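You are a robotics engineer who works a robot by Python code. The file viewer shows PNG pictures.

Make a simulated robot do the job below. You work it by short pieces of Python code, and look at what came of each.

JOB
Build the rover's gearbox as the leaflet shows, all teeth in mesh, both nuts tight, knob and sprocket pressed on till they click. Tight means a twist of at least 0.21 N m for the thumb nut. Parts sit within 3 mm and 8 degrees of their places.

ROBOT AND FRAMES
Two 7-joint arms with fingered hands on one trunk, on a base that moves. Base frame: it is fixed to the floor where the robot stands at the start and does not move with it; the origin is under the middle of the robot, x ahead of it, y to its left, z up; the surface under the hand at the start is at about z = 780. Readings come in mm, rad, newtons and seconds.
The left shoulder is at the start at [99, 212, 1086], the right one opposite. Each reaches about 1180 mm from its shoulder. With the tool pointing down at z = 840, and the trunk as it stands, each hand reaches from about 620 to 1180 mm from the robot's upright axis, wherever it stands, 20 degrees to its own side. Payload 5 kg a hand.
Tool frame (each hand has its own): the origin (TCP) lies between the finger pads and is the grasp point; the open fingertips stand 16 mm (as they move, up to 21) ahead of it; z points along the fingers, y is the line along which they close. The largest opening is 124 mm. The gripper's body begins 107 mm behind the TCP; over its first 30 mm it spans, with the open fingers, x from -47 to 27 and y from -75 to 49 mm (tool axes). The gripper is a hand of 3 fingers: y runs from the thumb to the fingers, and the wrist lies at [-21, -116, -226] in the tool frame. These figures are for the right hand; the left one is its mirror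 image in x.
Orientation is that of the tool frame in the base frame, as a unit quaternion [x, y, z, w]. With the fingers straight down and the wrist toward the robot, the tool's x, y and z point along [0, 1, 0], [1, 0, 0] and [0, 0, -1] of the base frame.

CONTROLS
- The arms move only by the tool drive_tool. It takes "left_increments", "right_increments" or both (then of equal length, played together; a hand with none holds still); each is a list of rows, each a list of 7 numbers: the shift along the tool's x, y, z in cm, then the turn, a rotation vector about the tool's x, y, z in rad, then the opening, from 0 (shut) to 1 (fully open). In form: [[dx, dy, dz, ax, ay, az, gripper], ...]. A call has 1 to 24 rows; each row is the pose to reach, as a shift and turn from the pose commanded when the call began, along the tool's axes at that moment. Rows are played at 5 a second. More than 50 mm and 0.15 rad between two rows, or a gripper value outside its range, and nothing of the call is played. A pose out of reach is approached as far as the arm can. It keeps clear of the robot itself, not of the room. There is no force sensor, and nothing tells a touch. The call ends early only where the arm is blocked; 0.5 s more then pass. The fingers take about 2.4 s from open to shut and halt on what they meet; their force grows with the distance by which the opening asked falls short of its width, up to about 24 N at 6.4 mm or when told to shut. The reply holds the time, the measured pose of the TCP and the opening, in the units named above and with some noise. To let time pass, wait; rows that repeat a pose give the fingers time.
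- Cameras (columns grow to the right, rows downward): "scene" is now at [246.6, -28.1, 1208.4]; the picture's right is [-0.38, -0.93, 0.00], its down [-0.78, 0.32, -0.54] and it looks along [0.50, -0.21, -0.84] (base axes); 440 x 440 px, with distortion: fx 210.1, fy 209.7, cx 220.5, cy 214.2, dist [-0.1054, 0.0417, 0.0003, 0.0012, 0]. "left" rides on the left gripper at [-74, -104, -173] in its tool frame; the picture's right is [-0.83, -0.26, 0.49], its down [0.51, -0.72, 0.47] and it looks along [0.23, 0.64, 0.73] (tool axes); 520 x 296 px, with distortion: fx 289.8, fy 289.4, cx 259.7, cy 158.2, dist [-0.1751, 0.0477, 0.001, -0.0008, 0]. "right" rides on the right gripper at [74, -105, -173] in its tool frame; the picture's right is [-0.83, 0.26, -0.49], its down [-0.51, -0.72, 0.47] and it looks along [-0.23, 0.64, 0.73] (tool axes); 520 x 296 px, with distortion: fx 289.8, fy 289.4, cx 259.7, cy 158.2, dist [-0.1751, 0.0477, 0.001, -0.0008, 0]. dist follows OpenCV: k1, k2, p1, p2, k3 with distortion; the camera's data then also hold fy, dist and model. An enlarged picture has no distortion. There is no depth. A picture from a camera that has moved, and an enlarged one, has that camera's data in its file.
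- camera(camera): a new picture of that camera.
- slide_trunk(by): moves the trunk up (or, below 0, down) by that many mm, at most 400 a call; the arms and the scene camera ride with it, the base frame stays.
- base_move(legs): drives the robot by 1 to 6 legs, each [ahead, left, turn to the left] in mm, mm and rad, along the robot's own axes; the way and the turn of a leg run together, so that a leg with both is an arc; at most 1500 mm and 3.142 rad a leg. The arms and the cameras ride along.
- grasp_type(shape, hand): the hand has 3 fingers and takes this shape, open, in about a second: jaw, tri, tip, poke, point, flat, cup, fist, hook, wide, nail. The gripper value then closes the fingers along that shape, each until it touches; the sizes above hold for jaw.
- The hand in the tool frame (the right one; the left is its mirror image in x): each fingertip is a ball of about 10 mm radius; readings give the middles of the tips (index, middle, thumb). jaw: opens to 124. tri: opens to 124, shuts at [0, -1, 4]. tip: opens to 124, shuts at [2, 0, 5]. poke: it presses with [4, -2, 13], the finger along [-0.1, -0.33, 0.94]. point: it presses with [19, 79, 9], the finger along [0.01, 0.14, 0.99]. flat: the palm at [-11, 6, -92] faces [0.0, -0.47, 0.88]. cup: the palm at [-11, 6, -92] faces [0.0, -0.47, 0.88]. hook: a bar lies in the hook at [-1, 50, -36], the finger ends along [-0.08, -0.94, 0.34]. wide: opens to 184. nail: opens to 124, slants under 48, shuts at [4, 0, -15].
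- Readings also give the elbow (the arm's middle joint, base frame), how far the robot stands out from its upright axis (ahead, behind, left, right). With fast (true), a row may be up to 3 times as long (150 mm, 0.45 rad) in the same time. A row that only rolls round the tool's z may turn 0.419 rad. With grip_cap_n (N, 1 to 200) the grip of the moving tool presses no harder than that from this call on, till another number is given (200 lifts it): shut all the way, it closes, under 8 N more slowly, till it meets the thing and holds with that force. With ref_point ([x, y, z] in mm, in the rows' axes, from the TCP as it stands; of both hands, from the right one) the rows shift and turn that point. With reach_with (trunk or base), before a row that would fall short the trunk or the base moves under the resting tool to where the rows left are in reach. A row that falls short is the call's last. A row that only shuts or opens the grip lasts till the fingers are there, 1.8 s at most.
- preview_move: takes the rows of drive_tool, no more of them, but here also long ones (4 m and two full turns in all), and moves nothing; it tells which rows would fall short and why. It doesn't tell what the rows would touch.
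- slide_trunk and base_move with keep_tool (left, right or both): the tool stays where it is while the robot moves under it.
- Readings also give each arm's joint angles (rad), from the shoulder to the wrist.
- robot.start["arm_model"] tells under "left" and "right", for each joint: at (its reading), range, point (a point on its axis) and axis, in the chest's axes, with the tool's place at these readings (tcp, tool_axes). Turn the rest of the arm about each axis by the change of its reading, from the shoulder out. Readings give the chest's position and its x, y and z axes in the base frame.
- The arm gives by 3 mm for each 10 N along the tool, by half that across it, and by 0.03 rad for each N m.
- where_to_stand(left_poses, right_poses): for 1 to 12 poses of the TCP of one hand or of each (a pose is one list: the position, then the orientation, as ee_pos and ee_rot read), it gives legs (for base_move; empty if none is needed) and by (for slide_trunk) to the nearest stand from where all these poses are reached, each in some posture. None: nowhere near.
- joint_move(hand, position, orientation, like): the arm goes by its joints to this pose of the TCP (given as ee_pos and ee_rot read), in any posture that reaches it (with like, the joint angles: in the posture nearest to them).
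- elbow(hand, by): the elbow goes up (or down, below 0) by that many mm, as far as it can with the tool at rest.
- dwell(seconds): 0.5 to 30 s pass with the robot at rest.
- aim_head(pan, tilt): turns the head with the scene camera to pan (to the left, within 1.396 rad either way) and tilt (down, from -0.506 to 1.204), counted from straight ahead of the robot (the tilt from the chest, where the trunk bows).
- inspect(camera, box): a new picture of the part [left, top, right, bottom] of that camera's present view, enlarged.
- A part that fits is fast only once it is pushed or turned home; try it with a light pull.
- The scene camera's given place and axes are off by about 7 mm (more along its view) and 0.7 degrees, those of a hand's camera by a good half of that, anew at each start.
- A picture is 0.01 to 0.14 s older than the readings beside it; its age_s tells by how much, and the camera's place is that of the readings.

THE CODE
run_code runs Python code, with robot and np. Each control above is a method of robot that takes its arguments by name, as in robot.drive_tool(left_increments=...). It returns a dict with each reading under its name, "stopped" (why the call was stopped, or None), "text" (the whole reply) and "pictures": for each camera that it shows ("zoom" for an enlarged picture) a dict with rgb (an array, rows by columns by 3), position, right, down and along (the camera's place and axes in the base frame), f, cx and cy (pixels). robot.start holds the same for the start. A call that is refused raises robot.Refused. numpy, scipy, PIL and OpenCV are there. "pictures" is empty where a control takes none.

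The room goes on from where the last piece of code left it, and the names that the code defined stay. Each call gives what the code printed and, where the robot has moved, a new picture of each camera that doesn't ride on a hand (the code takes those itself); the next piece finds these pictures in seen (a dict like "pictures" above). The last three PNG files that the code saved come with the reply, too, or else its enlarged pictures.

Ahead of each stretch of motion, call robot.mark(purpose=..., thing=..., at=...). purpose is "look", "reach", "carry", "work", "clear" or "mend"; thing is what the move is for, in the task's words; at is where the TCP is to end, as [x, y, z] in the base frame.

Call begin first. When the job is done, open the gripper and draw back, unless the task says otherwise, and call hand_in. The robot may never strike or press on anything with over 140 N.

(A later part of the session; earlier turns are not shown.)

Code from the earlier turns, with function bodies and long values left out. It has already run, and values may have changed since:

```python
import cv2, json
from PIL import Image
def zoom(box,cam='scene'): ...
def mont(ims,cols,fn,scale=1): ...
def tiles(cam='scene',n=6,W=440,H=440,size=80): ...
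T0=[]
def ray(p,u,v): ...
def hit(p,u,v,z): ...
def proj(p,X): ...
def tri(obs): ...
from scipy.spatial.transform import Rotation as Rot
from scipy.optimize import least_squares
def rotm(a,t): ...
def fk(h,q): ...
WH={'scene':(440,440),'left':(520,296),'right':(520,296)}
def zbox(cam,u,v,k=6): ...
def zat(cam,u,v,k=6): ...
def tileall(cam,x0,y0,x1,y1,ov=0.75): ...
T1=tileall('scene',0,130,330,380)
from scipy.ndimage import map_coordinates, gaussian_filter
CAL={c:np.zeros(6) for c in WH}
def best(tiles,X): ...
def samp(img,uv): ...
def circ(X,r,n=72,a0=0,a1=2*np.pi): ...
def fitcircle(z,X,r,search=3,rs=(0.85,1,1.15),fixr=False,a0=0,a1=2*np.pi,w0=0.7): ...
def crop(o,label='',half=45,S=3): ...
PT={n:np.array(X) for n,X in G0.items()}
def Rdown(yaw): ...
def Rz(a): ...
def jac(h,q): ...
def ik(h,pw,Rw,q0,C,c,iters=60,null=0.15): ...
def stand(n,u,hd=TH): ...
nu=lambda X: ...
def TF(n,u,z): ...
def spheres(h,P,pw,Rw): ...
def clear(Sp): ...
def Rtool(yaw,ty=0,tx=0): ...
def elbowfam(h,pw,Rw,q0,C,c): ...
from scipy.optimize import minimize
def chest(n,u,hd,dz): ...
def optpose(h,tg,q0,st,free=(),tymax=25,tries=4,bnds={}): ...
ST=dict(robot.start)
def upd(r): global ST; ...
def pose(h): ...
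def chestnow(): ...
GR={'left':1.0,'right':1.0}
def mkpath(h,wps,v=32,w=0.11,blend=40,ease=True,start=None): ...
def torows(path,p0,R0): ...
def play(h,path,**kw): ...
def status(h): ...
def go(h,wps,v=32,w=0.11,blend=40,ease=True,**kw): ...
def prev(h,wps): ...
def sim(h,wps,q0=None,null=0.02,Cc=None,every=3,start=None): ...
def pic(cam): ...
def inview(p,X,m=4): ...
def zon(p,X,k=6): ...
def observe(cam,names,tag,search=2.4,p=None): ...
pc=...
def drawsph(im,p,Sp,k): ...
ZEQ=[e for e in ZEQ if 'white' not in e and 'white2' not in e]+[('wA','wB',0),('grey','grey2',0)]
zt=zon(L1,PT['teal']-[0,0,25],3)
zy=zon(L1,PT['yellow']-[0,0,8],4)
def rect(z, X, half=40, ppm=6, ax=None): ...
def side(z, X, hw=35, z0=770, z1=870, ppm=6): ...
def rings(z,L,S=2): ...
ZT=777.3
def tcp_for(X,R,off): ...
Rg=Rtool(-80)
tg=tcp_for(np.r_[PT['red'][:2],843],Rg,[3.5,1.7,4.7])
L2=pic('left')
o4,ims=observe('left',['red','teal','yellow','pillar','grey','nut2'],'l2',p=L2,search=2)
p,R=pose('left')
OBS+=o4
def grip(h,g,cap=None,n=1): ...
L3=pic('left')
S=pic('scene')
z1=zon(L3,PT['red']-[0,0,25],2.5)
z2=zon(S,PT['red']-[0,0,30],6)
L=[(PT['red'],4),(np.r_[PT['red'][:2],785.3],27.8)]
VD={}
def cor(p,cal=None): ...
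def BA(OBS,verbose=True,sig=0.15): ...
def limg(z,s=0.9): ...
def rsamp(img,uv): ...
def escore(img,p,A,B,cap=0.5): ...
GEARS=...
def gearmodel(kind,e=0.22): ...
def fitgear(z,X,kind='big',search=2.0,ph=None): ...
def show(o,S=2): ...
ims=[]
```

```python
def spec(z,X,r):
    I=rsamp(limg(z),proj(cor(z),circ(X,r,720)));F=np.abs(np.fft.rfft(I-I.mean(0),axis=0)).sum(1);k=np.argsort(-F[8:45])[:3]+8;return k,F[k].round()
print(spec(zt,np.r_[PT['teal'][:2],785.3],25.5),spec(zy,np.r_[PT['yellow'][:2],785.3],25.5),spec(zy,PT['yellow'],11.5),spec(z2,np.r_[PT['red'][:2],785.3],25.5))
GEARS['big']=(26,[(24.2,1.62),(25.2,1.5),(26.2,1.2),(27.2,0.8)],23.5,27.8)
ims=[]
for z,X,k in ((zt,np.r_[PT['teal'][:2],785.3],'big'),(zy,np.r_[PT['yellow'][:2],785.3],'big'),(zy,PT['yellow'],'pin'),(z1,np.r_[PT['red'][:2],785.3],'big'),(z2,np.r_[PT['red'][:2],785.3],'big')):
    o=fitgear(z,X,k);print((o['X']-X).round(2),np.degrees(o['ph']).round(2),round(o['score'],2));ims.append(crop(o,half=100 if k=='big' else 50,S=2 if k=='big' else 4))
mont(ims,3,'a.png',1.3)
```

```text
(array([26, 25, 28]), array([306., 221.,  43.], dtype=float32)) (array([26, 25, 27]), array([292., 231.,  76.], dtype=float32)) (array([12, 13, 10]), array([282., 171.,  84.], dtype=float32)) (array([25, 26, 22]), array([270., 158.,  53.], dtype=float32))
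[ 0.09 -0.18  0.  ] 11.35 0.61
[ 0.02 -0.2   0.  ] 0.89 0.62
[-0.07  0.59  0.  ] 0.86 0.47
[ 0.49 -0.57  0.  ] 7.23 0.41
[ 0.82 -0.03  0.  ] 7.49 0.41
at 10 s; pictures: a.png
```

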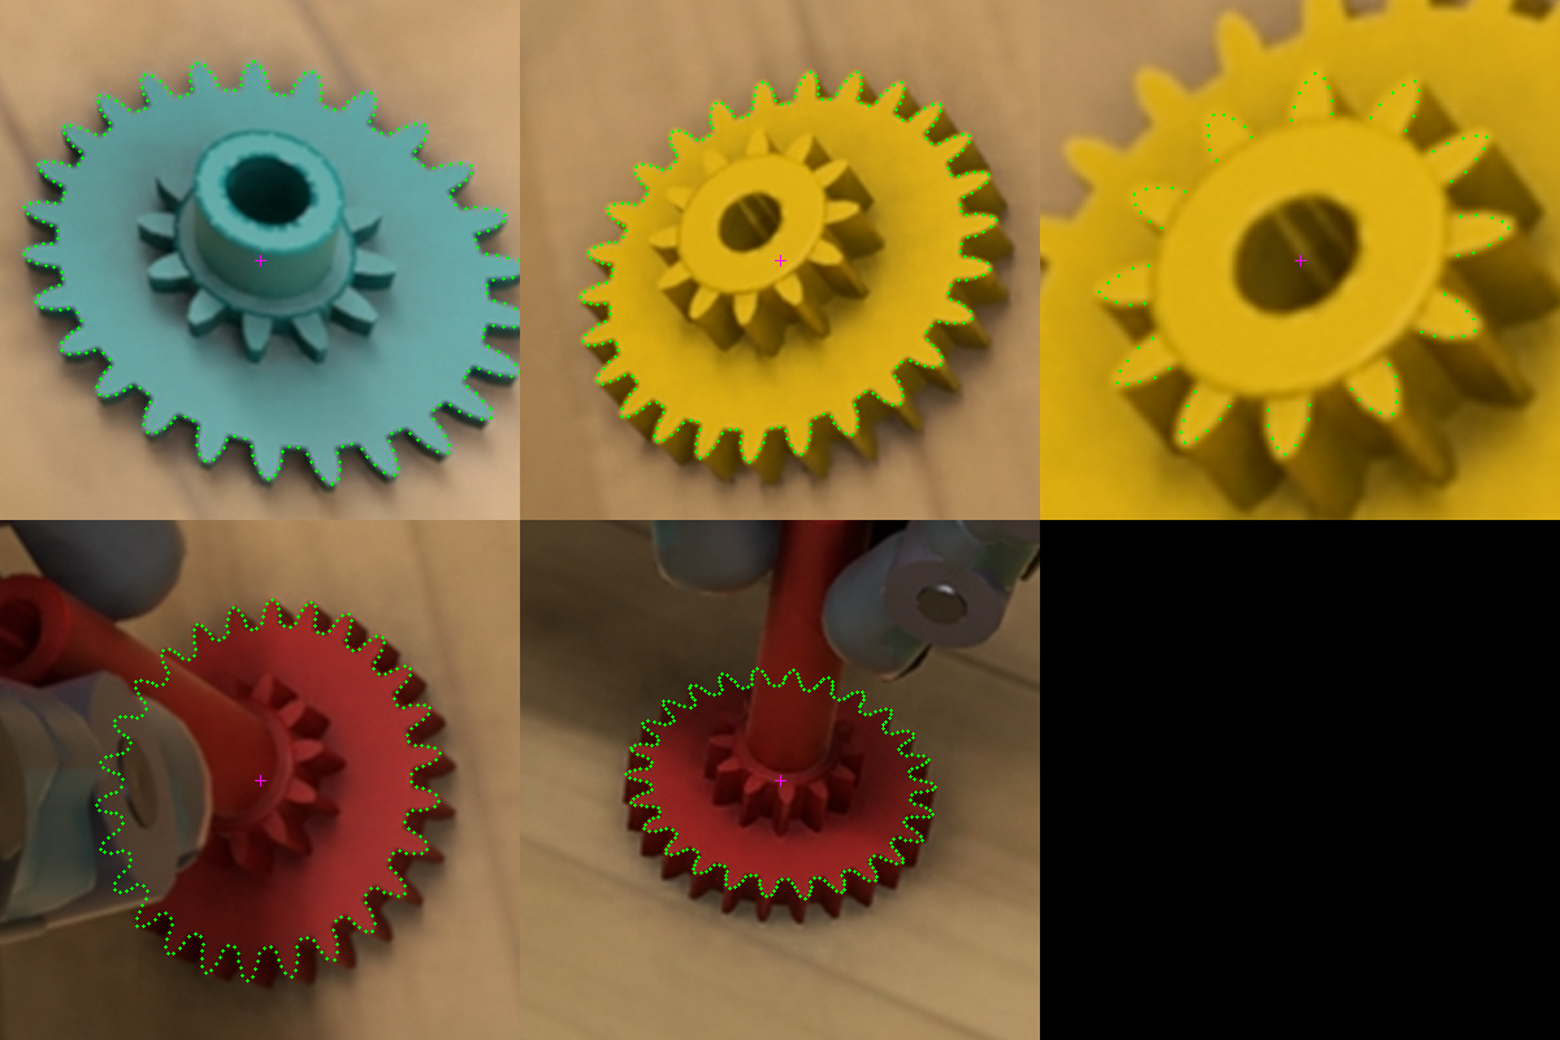

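```python
p,R=pose('left');offR=R.T@(np.r_[PT['red'][:2]+[0.5,-0.3],ZT]-p);print(offR)
print({n:nu(PT[n]) for n in pc})
Rp=Rtool(-105);tg=tcp_for(np.r_[PT['P1'][:2],905],Rp,offR)
robot.mark(purpose='carry',thing='red gear',at=tcp_for(np.r_[PT['P1'][:2],789],Rp,offR).tolist())
r=go('left',[(p+[0,0,70],),(TF(560,140,975),Rtool(-87)),(tg,Rp)],v=30,blend=60)
L4=pic('left');S4=pic('scene')
Image.fromarray(cv2.resize(L4['rgb'],None,fx=2,fy=2,interpolation=cv2.INTER_CUBIC)).save('a.png')
z=zon(S4,PT['P2'],2.2);Image.fromarray(cv2.resize(z['rgb'],None,fx=2,fy=2,interpolation=cv2.INTER_CUBIC)).save('b.png')
print(ST['left_fingertips'])
```

```text
[ 3.67695808  2.33445726 71.08681546]
{'PL': array([427.,  23., 872.]), 'P1': array([419., -27., 857.]), 'P2': array([434., -63., 857.]), 'P3': array([419., -99., 857.]), 'P4': array([ 434., -134.,  857.]), 'P5': array([ 419., -170.,  857.]), 'PR': array([ 427., -222.,  872.])}
left p [ 401.  -115.7  975. ] nu [416.7 -24. ] yaw -105.2 tilt [ 0.08 -0.14] open 2.0 q [ 1.874  0.333 -0.958  2.264  1.763 -1.517 -0.171] E [455. 451. 957.] {'leaf': (202, 22), 'leaf2': (83, 3), 'wall': (326, 6), 'side': (600, 19)}
[[-8.7, 10.4, 5.9], [15.9, 7.5, 4.0], [-0.7, -13.2, 3.5]]
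at 14 s; pictures: scene, a.png, b.png
```

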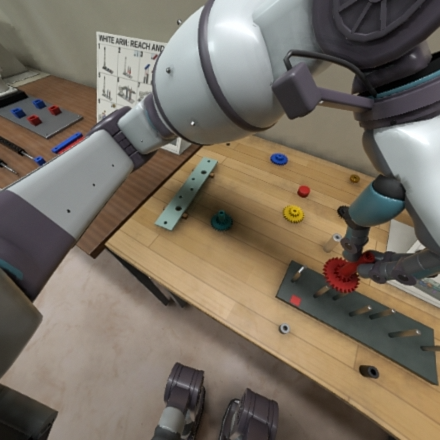

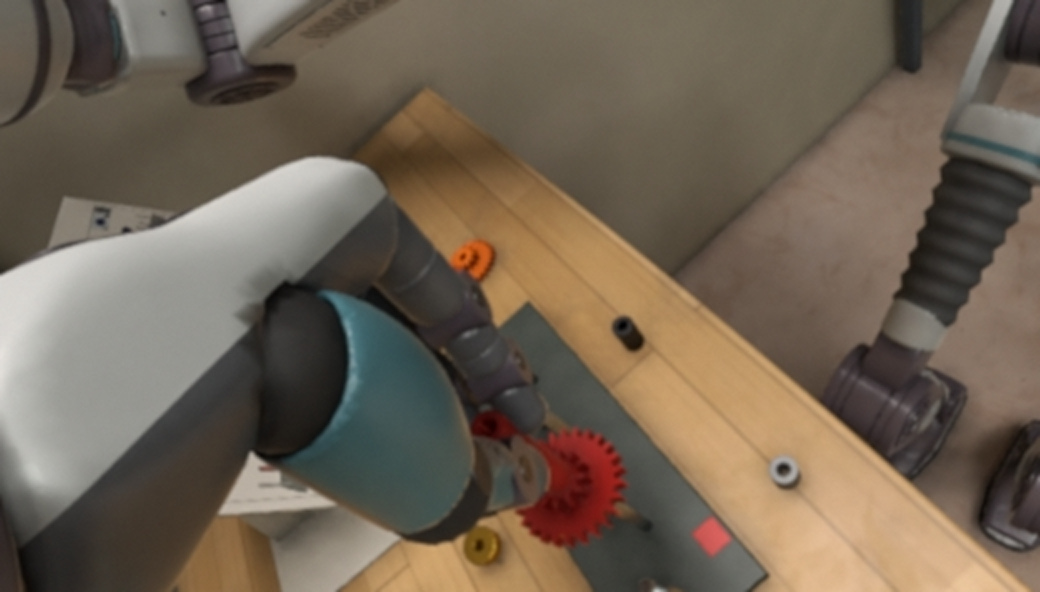

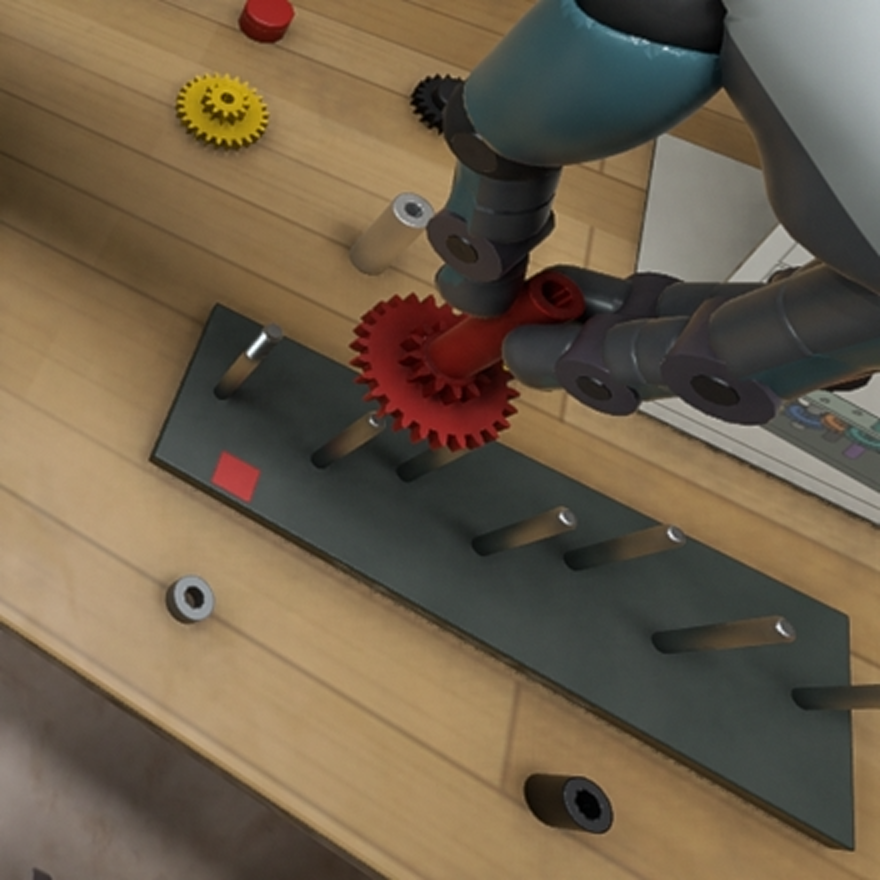

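```python
p,R=pose('left');Xb=p+R@offR
Xd=Xb+[0,0,8];Xt=Xb+[0,0,78.1]
zl=zon(L4,Xd,3.5);zs=zon(S4,Xd,5)
ol=fitgear(zl,Xd,search=4.7);os_=fitgear(zs,Xd,search=4.7)
tl=fitcircle(zon(L4,Xt),Xt,4.1,search=4,rs=(1,));ts=fitcircle(zon(S4,Xt),Xt,4.1,search=4,rs=(1,))
def tri2(*O): return tri([(cor(o['z']),o['u'],o['v']) for o in O])
print(Xd,ol['X'],os_['X'],tri2(ol,os_));print(Xt,tl['X'],ts['X'],tri2(tl,ts))
mont([crop(ol,half=150,S=2),crop(os_,half=150,S=2),crop(tl,half=100,S=3),crop(ts,half=50,S=6)],2,'a.png')
```

```text
[ 403.32189049 -119.38450644  911.91316381] [ 405.3476094  -119.24481525  911.91316381] [ 405.06236261 -117.6377612   911.91316381] (array([ 405.14657798, -118.20328165,  912.35078162]), [0.7116520780256781, 0.7116520780256002])
[ 403.32189049 -119.38450644  982.01316381] [ 402.41041382 -119.9600728   982.01316381] [ 402.08459975 -118.66432449  982.01316381] (array([ 402.20485252, -119.04459087,  982.35492182]), [0.5246321570837413, 0.5246321570837014])
at 14 s; pictures: a.png
```

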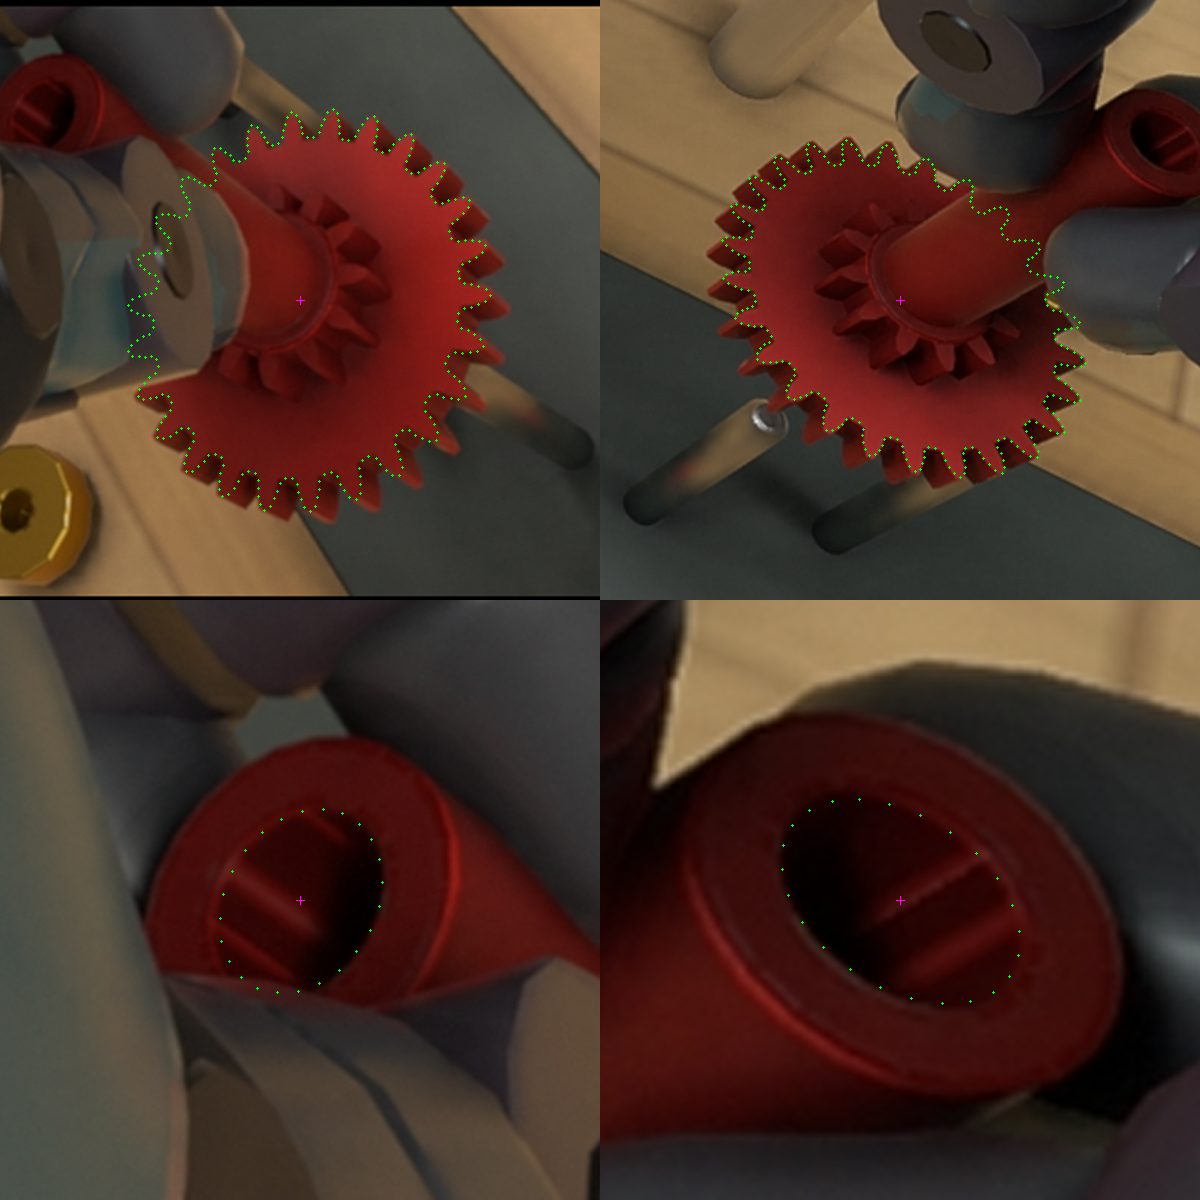

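```python
def add(O,n,tag,w=1):
    O['n']=n;O['tag']=tag;O['w']=w;O['z']['tag']=tag;OBS.append(O)
add(ol,'redD4','l4');add(os_,'redD4','s4');add(tl,'redT4','l4',.6);add(ts,'redT4','s4')
oa,ims=observe('left',['grey2','black1','orange','nut2'],'l4',p=L4,search=3)
ob,ims2=observe('scene',['grey2','black1','yellow','pillar','PL','teal'],'s4',p=S4,search=2)
OBS+=oa+ob;ZEQ+=[('redT4','redD4',70.0)]
BA(OBS,verbose=False);L4['tag']='l4';S4['tag']='s4'
print(PT['redD4'],PT['redT4'],PT['PL'],PT['PR'],PT['yellow'],VD['l4'],VD['s4'])
mont(ims+ims2,5,'a.png')
def zon(p,X,k=6):
    uv=inview(p,X,0)
    if uv is None: return None
    z=zat(p['cam'],*uv,k);z['tag']=p.get('tag');return z
ims=[]
for n in('P1','P3','P4','P5'):
    z=zon(S4,PT[n]-[0,0,30]);ims.append(side(z,PT[n],hw=14,z0=778,z1=866,ppm=10))
for n in('P1','P2'):
    z=best(T0,PT[n]-[0,0,30]);ims.append(side(z,PT[n],hw=14,z0=778,z1=866,ppm=10))
mont(ims,6,'b.png')
```

```text
scene [-1.8  -0.7  -6.13] [-0.019 -0.824 -0.357] [0.3 1.2 1.6 0.4 0.5 0.6]
left [ 1.26 -1.44 -2.13] [ 0.046  0.267 -0.243] [1.  1.  1.5 0.6 0.7 0.7]
right [2.46 5.12 4.01] [-0.509  0.397  0.289] [1.9 2.  2.  1.9 1.9 1.1]
rms 0.12 worst [('PL', 's4', 0.3), ('knob', 's1', 0.55), ('red', 's0', 0.16), ('red', 'l1', 0.15)]
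[ 404.90166005 -117.65568425  912.35377277] [ 401.96594598 -118.53758869  982.34433502] [420.92684931 -72.78678554 872.40131491] [ 366.91176051 -310.79457791  872.40183168] [601.3880696  -55.16079907 795.33183379] [ 0.32494863  0.13131556 -0.05021471 -0.00052375  0.00150147 -0.0000604 ] [-0.02513046  0.02421466 -0.00121285 -0.00017237  0.00021677  0.00000679]
at 14 s; pictures: a.png, b.png
```

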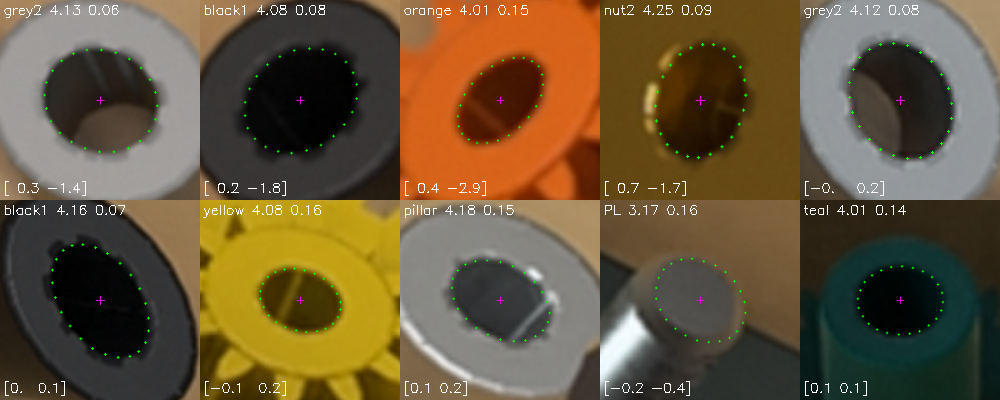

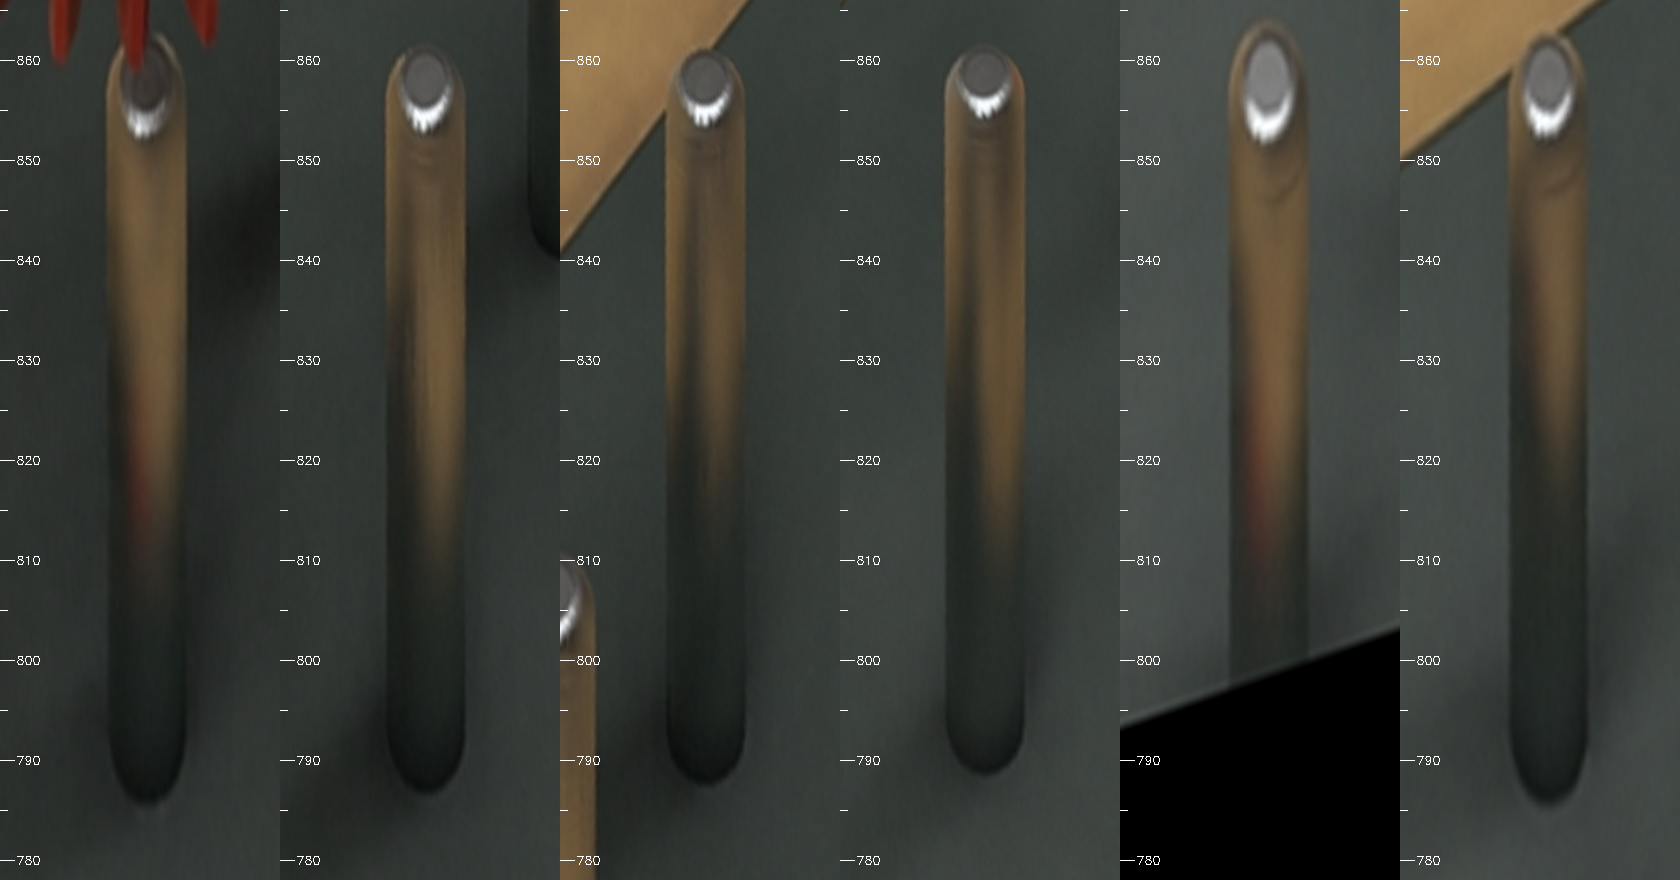

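```python
def rigid2(A,B):
    A=np.array(A)[:,:2];B=np.array(B)[:,:2];a=A-A.mean(0);b=B-B.mean(0)
    t=np.arctan2((a[:,0]*b[:,1]-a[:,1]*b[:,0]).sum(),(a*b).sum());R=Rz(t)[:2,:2];return R,B.mean(0)-R@A.mean(0),t
R2,t2,a2=rigid2([PT['hG'],PT['hA']],[PT['PL'],PT['PR']]);print(np.degrees(a2))
ctr=(PT['PL']+PT['PR'])[:2]/2;ex=(PT['PR']-PT['PL'])[:2];ex/=np.linalg.norm(ex);ey=np.array([-ex[1],ex[0]])
for hh,n in zip('GFEDCBA',('PL','P1','P2','P3','P4','P5','PR')):
    X=R2@PT['h'+hh][:2]+t2;print(n,X.round(2),((X-ctr)@ex).round(2),((X-ctr)@ey).round(2),'old',PT[n].round(1))
    if n not in('PL','PR'): PT[n]=np.r_[X,852]
ims=[]
for n in('P1','P3','P5','PL'):
    z=zon(S4,PT[n]-[0,0,35],5);ims.append(side(z,PT[n],hw=10,z0=774,z1=882,ppm=9))
z=zon(L4,np.r_[PT['P1'][:2],810]);ims.append(side(z,PT['P1'],hw=10,z0=774,z1=882,ppm=9))
for n in('P1','P2','P4','PR'):
    z=best(T1,PT[n]-[0,0,35]);ims.append(side(z,PT[n],hw=10,z0=774,z1=882,ppm=9))
for im in ims:
    for x in (90-36,90,90+36): im[::6,x]=(0,255,0)
mont(ims,9,'b.png')
```

```text
-96.97856540600044
PL [420.94 -72.74] -122.07 0.0 old [420.9 -72.8 872.4]
P1 [ 402.64 -120.08] -71.87 -7.37 old [ 402.6 -119.   857.1]
P2 [ 408.87 -158.37] -35.9 7.18 old [ 408.9 -157.1  857.1]
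P3 [ 386.74 -190.14] -0.03 -7.37 old [ 386.9 -189.   857.1]
P4 [ 392.96 -228.36] 35.87 7.16 old [ 393.  -227.1  857.1]
P5 [ 370.9  -260.28] 71.89 -7.29 old [ 370.8 -258.4  857.1]
PR [ 366.9  -310.84] 122.07 -0.0 old [ 366.9 -310.8  872.4]
at 14 s; pictures: b.png
```

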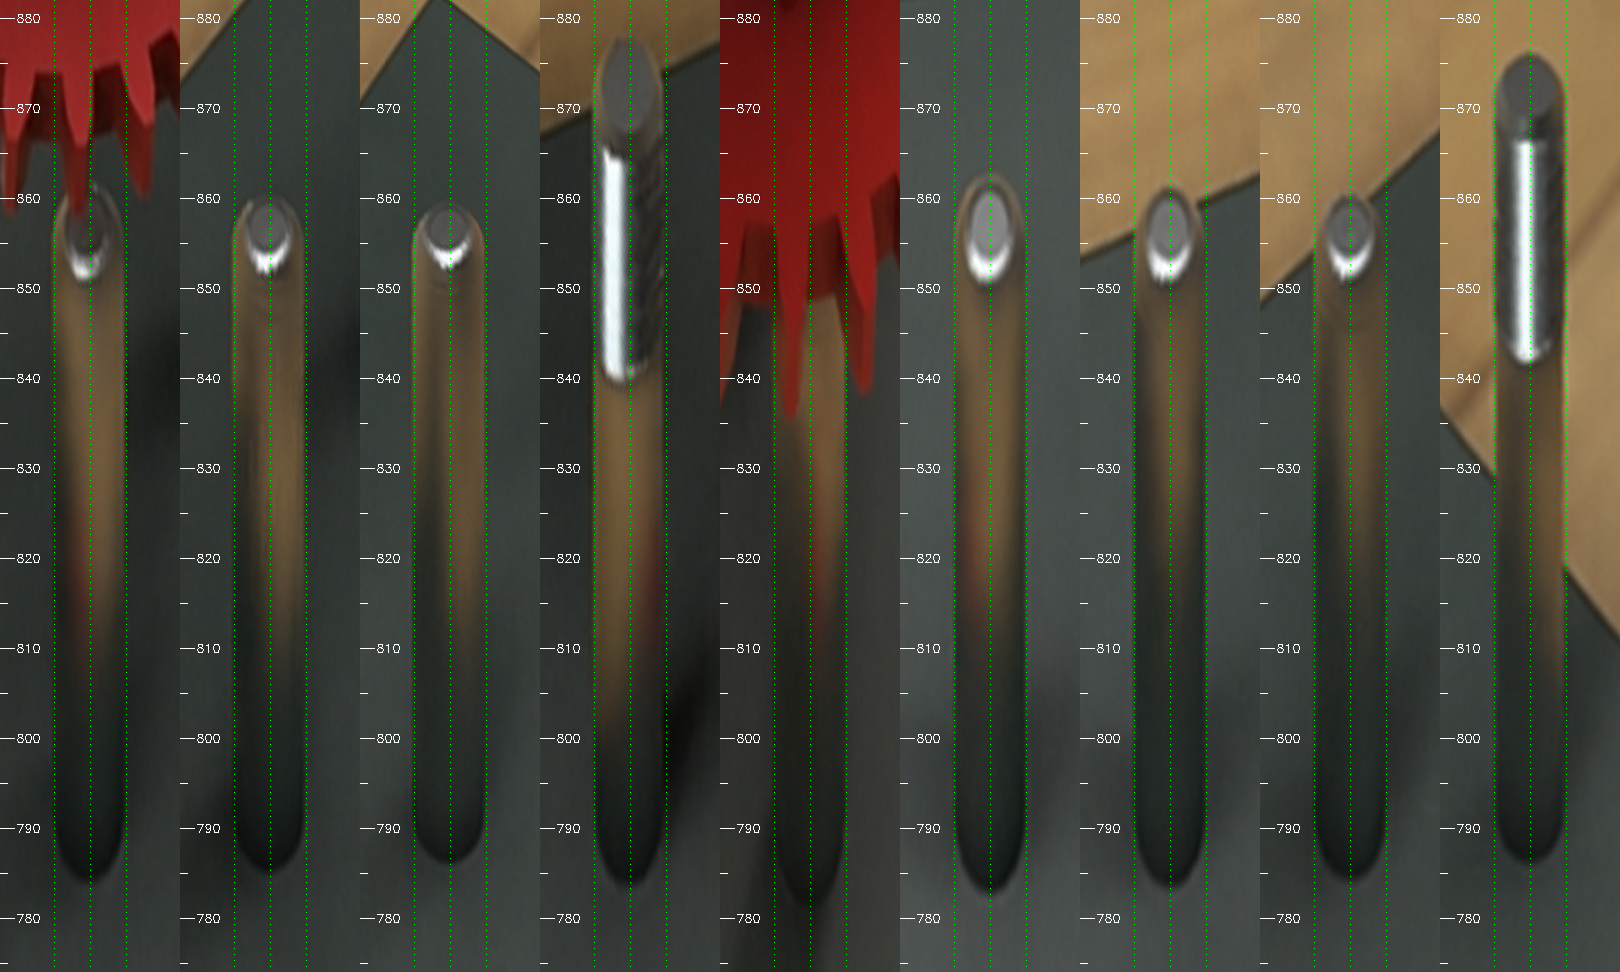

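```python
ZB=792.0;ZP=856.5
PINS=['PL','P1','P2','P3','P4','P5','PR']
LAY=dict(PL=(-122.07,0),P1=(-71.88,-7.3),P2=(-35.9,7.2),P3=(0,-7.3),P4=(35.9,7.2),P5=(71.88,-7.3),PR=(122.07,0))
for n in PINS[1:-1]: PT[n]=np.r_[ctr+ex*LAY[n][0]+ey*LAY[n][1],ZP]
def level(h,Xref,axis,Xgoal,spin=0):
    # tool pose that puts the held part's point Xref at Xgoal with its axis upright
    p,R=pose(h);a=axis/np.linalg.norm(axis);w=np.cross(a,[0,0,1]);s=np.linalg.norm(w)
    Q=Rz(spin)@(rotm(w,np.arcsin(s)) if s>1e-6 else np.eye(3))
    return np.array(Xgoal)+Q@(p-Xref),Q@R
ax=PT['redT4']-PT['redD4'];Xb=PT['redD4']-ax/np.linalg.norm(ax)*8
tg,Rt=level('left',Xb,ax,np.r_[PT['P1'][:2],861.5])
r=go('left',[(tg,Rt)],v=14);print(tg)
def measure_shaft(h,Xb,L,tag,marks_h=(),marks_s=(),search=2.7):
    Lp=pic(h);Sp=pic('scene');Lp['tag']=h[0]+tag;Sp['tag']='s'+tag
    Xd=Xb+[0,0,8];Xt=Xb+[0,0,L]
    ol=fitgear(zon(Lp,Xd,3.5),Xd,search=search);os_=fitgear(zon(Sp,Xd,5),Xd,search=search)
    tl=fitcircle(zon(Lp,Xt),Xt,4.1,search=search,rs=(1,));ts=fitcircle(zon(Sp,Xt),Xt,4.1,search=search,rs=(1,))
    print('disc',ol['X'].round(2),os_['X'].round(2),tri2(ol,os_));print('top',tl['X'].round(2),ts['X'].round(2),tri2(tl,ts))
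    mont([crop(ol,half=150,S=2),crop(os_,half=150,S=2),crop(tl,half=100,S=3),crop(ts,half=50,S=6)],2,'a.png',0.8)
    return Lp,Sp,ol,os_,tl,ts
L5,S5,ol,os_,tl,ts=measure_shaft('left',np.r_[PT['P1'][:2],861.5],78,'5');print(PT['P1'])
ims=[side(zon(q,np.r_[PT['P1'][:2],840],3.5),PT['P1'],hw=32,z0=774,z1=900,ppm=7) for q in(L5,S5)]
for im in ims:
    for x in (224-28,224,224+28): im[::6,x]=(0,255,0)
mont(ims,2,'b.png')
```

```text
left p [ 402.1 -116.7  932.7] nu [418.  -24.7] yaw -105.3 tilt [-1.92  1.78] open 0.8 q [ 1.789  0.36  -0.993  2.269  1.719 -1.485 -0.218] E [436. 459. 921.] {'leaf': (181, 22), 'leaf2': (80, 3), 'wall': (329, 6), 'side': (600, 19)}
[ 401.43512323 -117.33240351  932.22511005]
disc [ 401.21 -118.71  869.5 ] [ 402.16 -118.1   869.5 ] (array([ 401.06479034, -117.13600674,  872.10921759]), [0.10276630328130447, 0.10276630328130341])
top [ 402.74 -120.79  939.5 ] [ 403.66 -120.24  939.5 ] (array([ 402.61107111, -119.26585824,  941.38377784]), [0.00586990677874005, 0.005869906778883774])
[ 402.70872841 -120.07756971  856.5       ]
at 15 s; pictures: scene, a.png, b.png
```

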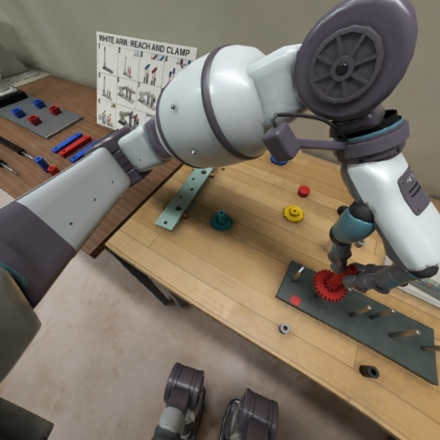

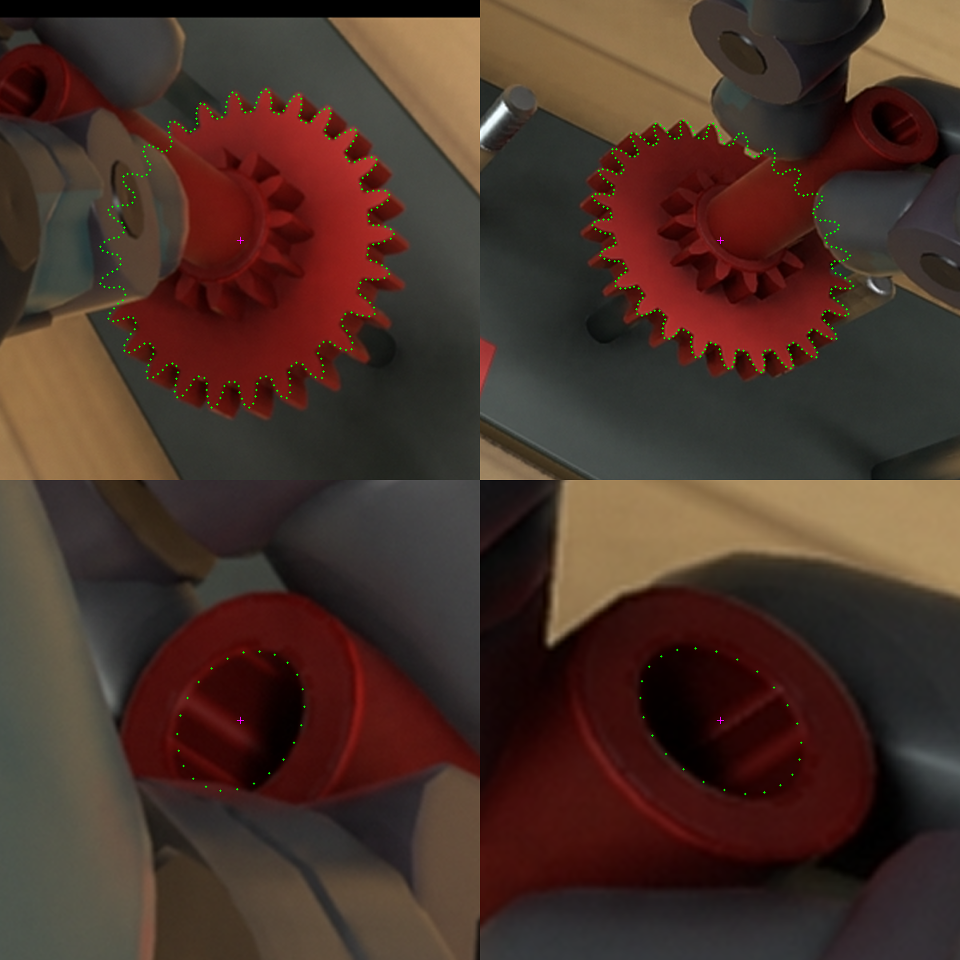

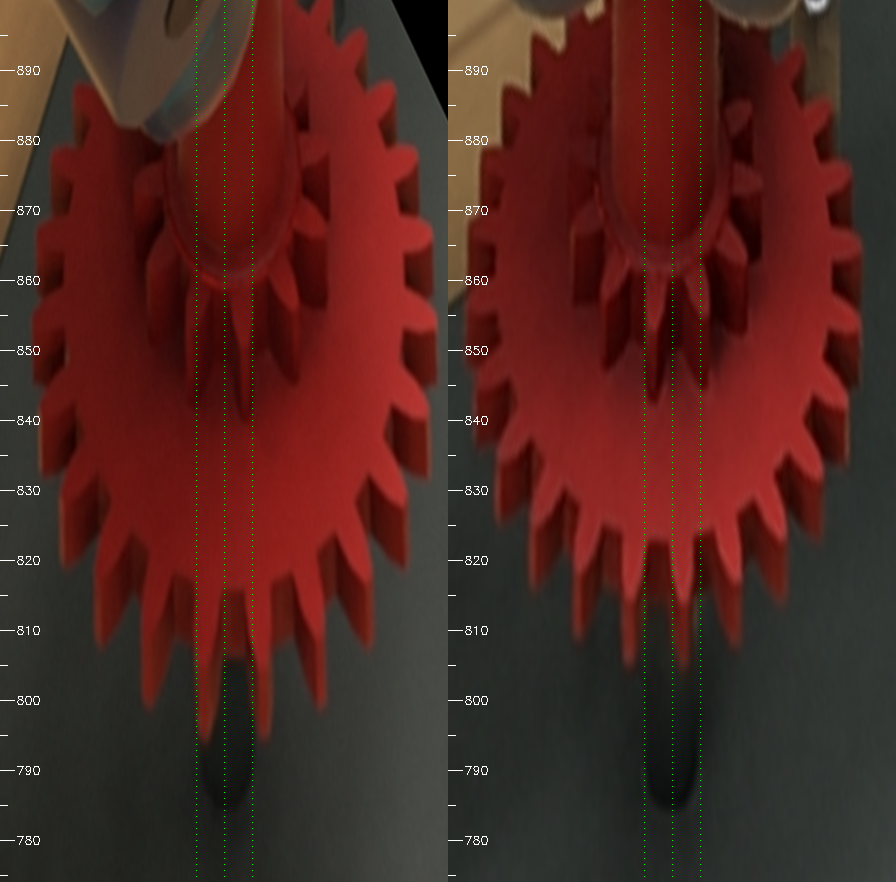

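```python
Xb=np.array([401.3,-117.85,862.2]);ax=np.array([1.5,-2.1,70])
tg,Rt=level('left',Xb,ax,np.r_[PT['P1'][:2],859])
r=go('left',[(tg,Rt)],v=3,w=0.02);print(tg,ST['left_fingertips'])
L5,S5,ol,os_,tl,ts=measure_shaft('left',np.r_[PT['P1'][:2],859],78,'6');print(PT['P1'])
def sides(cams,X,zc,hw=32,z0=774,z1=900,ppm=7,k=3.5,rs=(4,),fn='b.png'):
    ims=[side(zon(q,np.r_[X[:2],zc],k),X,hw=hw,z0=z0,z1=z1,ppm=ppm) for q in cams]
    for im in ims:
        for x in [0]+[s*r for r in rs for s in(1,-1)]: im[::6,int(round((hw+x)*ppm-.5))]=(0,255,0)
    mont(ims,len(ims),fn)
sides((L5,S5),PT['P1'],840,rs=(4,27.8))
```

```text
left p [ 402.2 -117.5  929.9] nu [418.2 -25.5] yaw -105.2 tilt [-0.17  2.64] open 0.8 q [ 1.773  0.372 -0.988  2.286  1.695 -1.466 -0.237] E [431. 463. 915.] {'leaf': (180, 22), 'leaf2': (82, 3), 'wall': (334, 6), 'side': (601, 19)}
[ 401.99922553 -116.81426568  929.4347922 ] [[-8.7, 10.4, 5.9], [15.8, 7.8, 4.9], [-0.7, -13.2, 3.5]]
disc [ 402.62 -119.79  867.  ] [ 403.02 -119.98  867.  ] (array([ 402.6433262 , -119.56879632,  867.6406479 ]), [0.15556606548345153, 0.1555660654833571])
top [ 402.61 -119.58  937.  ] [ 403.22 -120.15  937.  ] (array([ 402.75775762, -119.65875871,  937.34966004]), [0.3266774771604543, 0.32667747716037004])
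[ 402.70872841 -120.07756971  856.5       ]
at 16 s; pictures: scene, a.png, b.png
```

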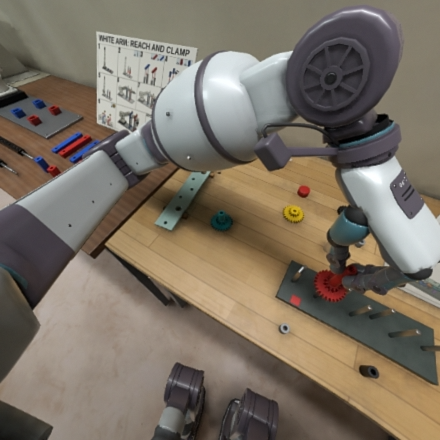

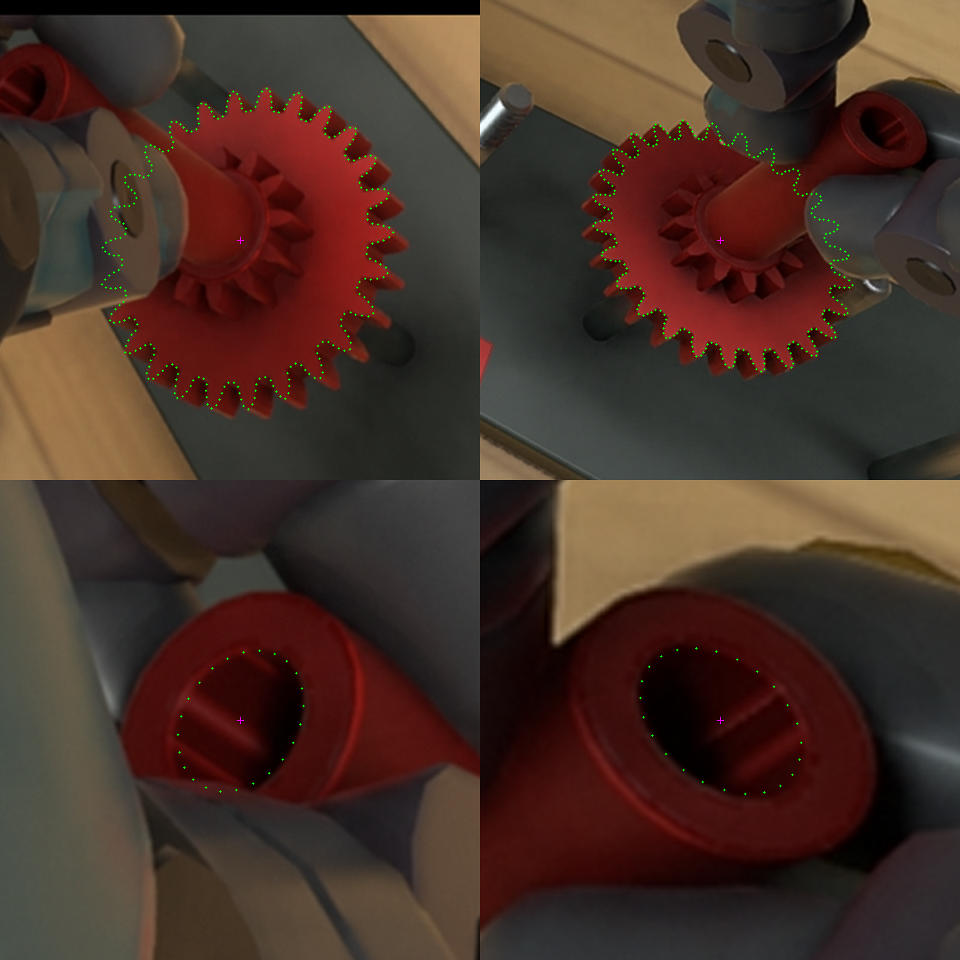

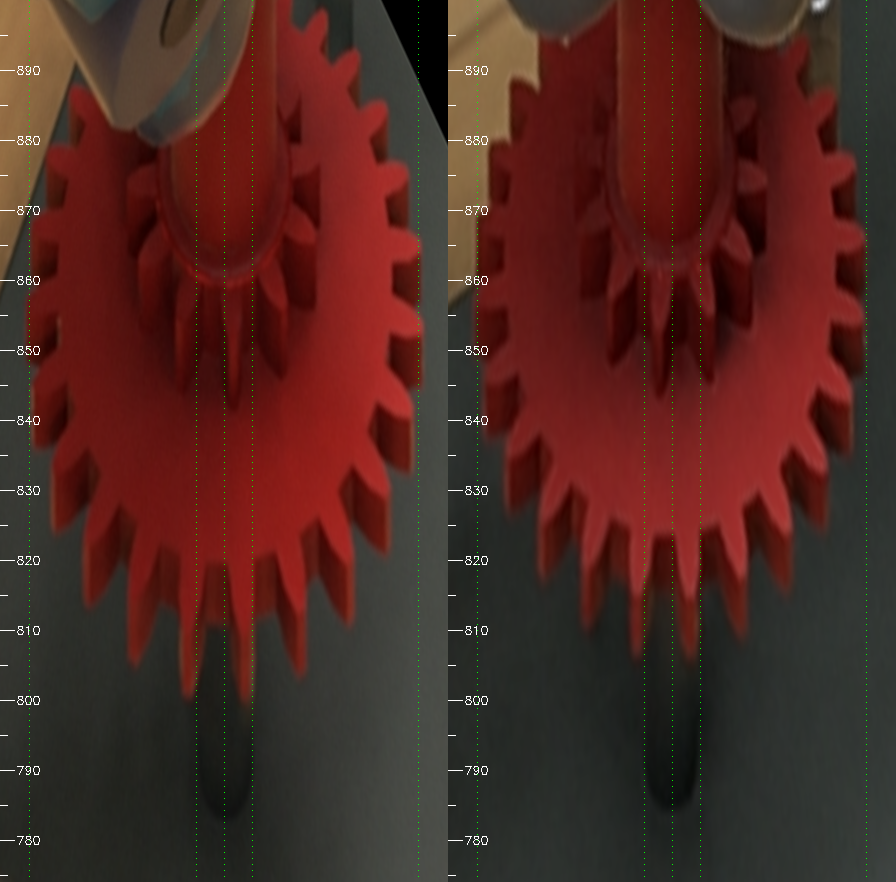

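```python
def down(h,dz,step=4,dxy=(0,0),**kw):
    p,R=pose(h);n=max(1,int(np.ceil(abs(dz)/step)))
    path=[(p+np.array([dxy[0]*min(1,2*(i+1)/n),dxy[1]*min(1,2*(i+1)/n),-dz*(i+1)/n]),R,GR[h]) for i in range(n)]
    r=play(h,path,**kw);print('moved',(pose(h)[0]-p).round(1),'open',ST[h+'_opening']);return r
down('left',18,3,dxy=(0,-0.2))
L5,S5,ol,os_,tl,ts=measure_shaft('left',np.r_[PT['P1'][:2],841.3],78,'7')
```

```text
moved [ -0.3   0.6 -18.3] open 0.8
disc [ 403.75 -121.21  849.3 ] [ 403.17 -119.89  849.3 ] (array([ 403.43165423, -120.34441568,  849.64672262]), [0.6255571606481183, 0.625557160648177])
top [ 404.24 -121.18  919.3 ] [ 403.69 -120.13  919.3 ] (array([ 403.93523573, -120.40776175,  919.58919628]), [0.46844244400161505, 0.46844244400153784])
at 18 s; pictures: scene, a.png
```

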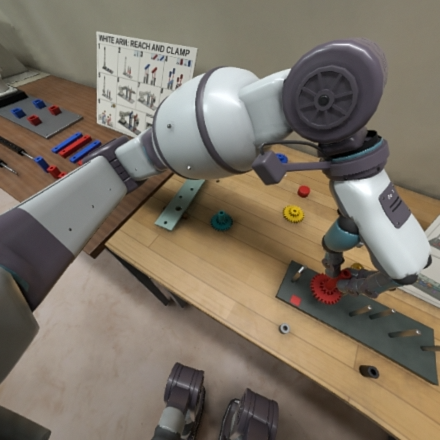

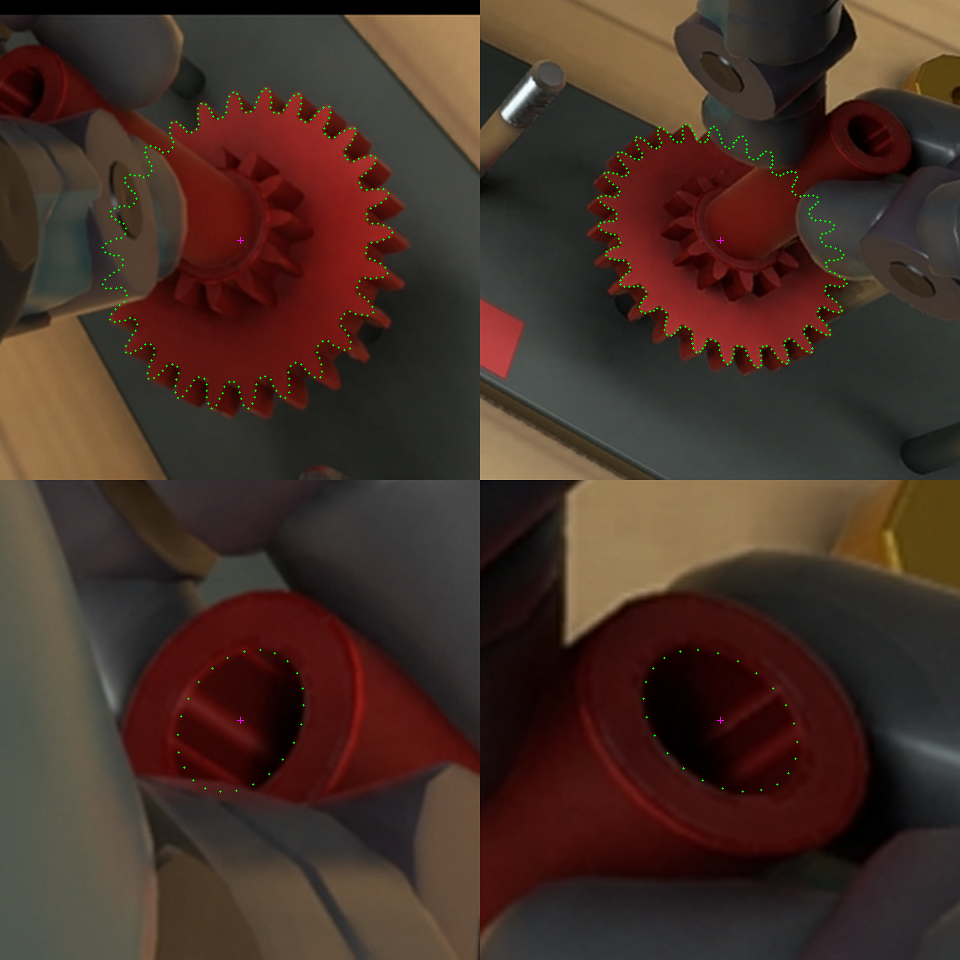

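```python
down('left',48,7,dxy=(-0.4,0.1))
robot.mark(purpose='clear',thing='red gear',at=(pose('left')[0]+[0,0,60]).tolist())
grip('left',0.17)
p,R=pose('left')
go('left',[(p+[0,0,60],R,0.25)],v=25)
S=pic('scene');L=pic('left')
X=np.r_[PT['P1'][:2],870]
o=fitcircle(zon(S,X),X,4.1,search=2,rs=(1,));print(o['X'],tri([(cor(o['z']),o['u'],o['v']),(dict(position=np.r_[X[:2],2000],right=[1,0,0],down=[0,-1,0],along=[0,0,-1],f=1,cx=0,cy=0),0,0)]))
sides((L,S),PT['P1'],830,rs=(4,27.8),z0=740,z1=890,ppm=6)
```

```text
moved [  0.1   0.3 -48.9] open 0.8
left open 20.7 [[-7.8, 20.7, 4.9], [16.0, 19.9, 5.3], [0.1, -21.9, 4.5]] [401.9, -116.7, 863.0] t 20.9
left p [ 401.5 -116.4  923.6] nu [417.3 -24.6] yaw -105.2 tilt [-0.17  2.64] open 30.2 q [ 1.765  0.379 -1.     2.29   1.684 -1.457 -0.243] E [428. 467. 912.] {'leaf': (179, 22), 'leaf2': (83, 3), 'wall': (336, 6), 'side': (602, 19)}
[ 402.60179071 -119.86398806  870.        ] (array([ 402.73719985, -120.04693636,  869.62989712]), [0.04182134850662276, 0.04182134850655393])
at 22 s; pictures: scene, b.png
```

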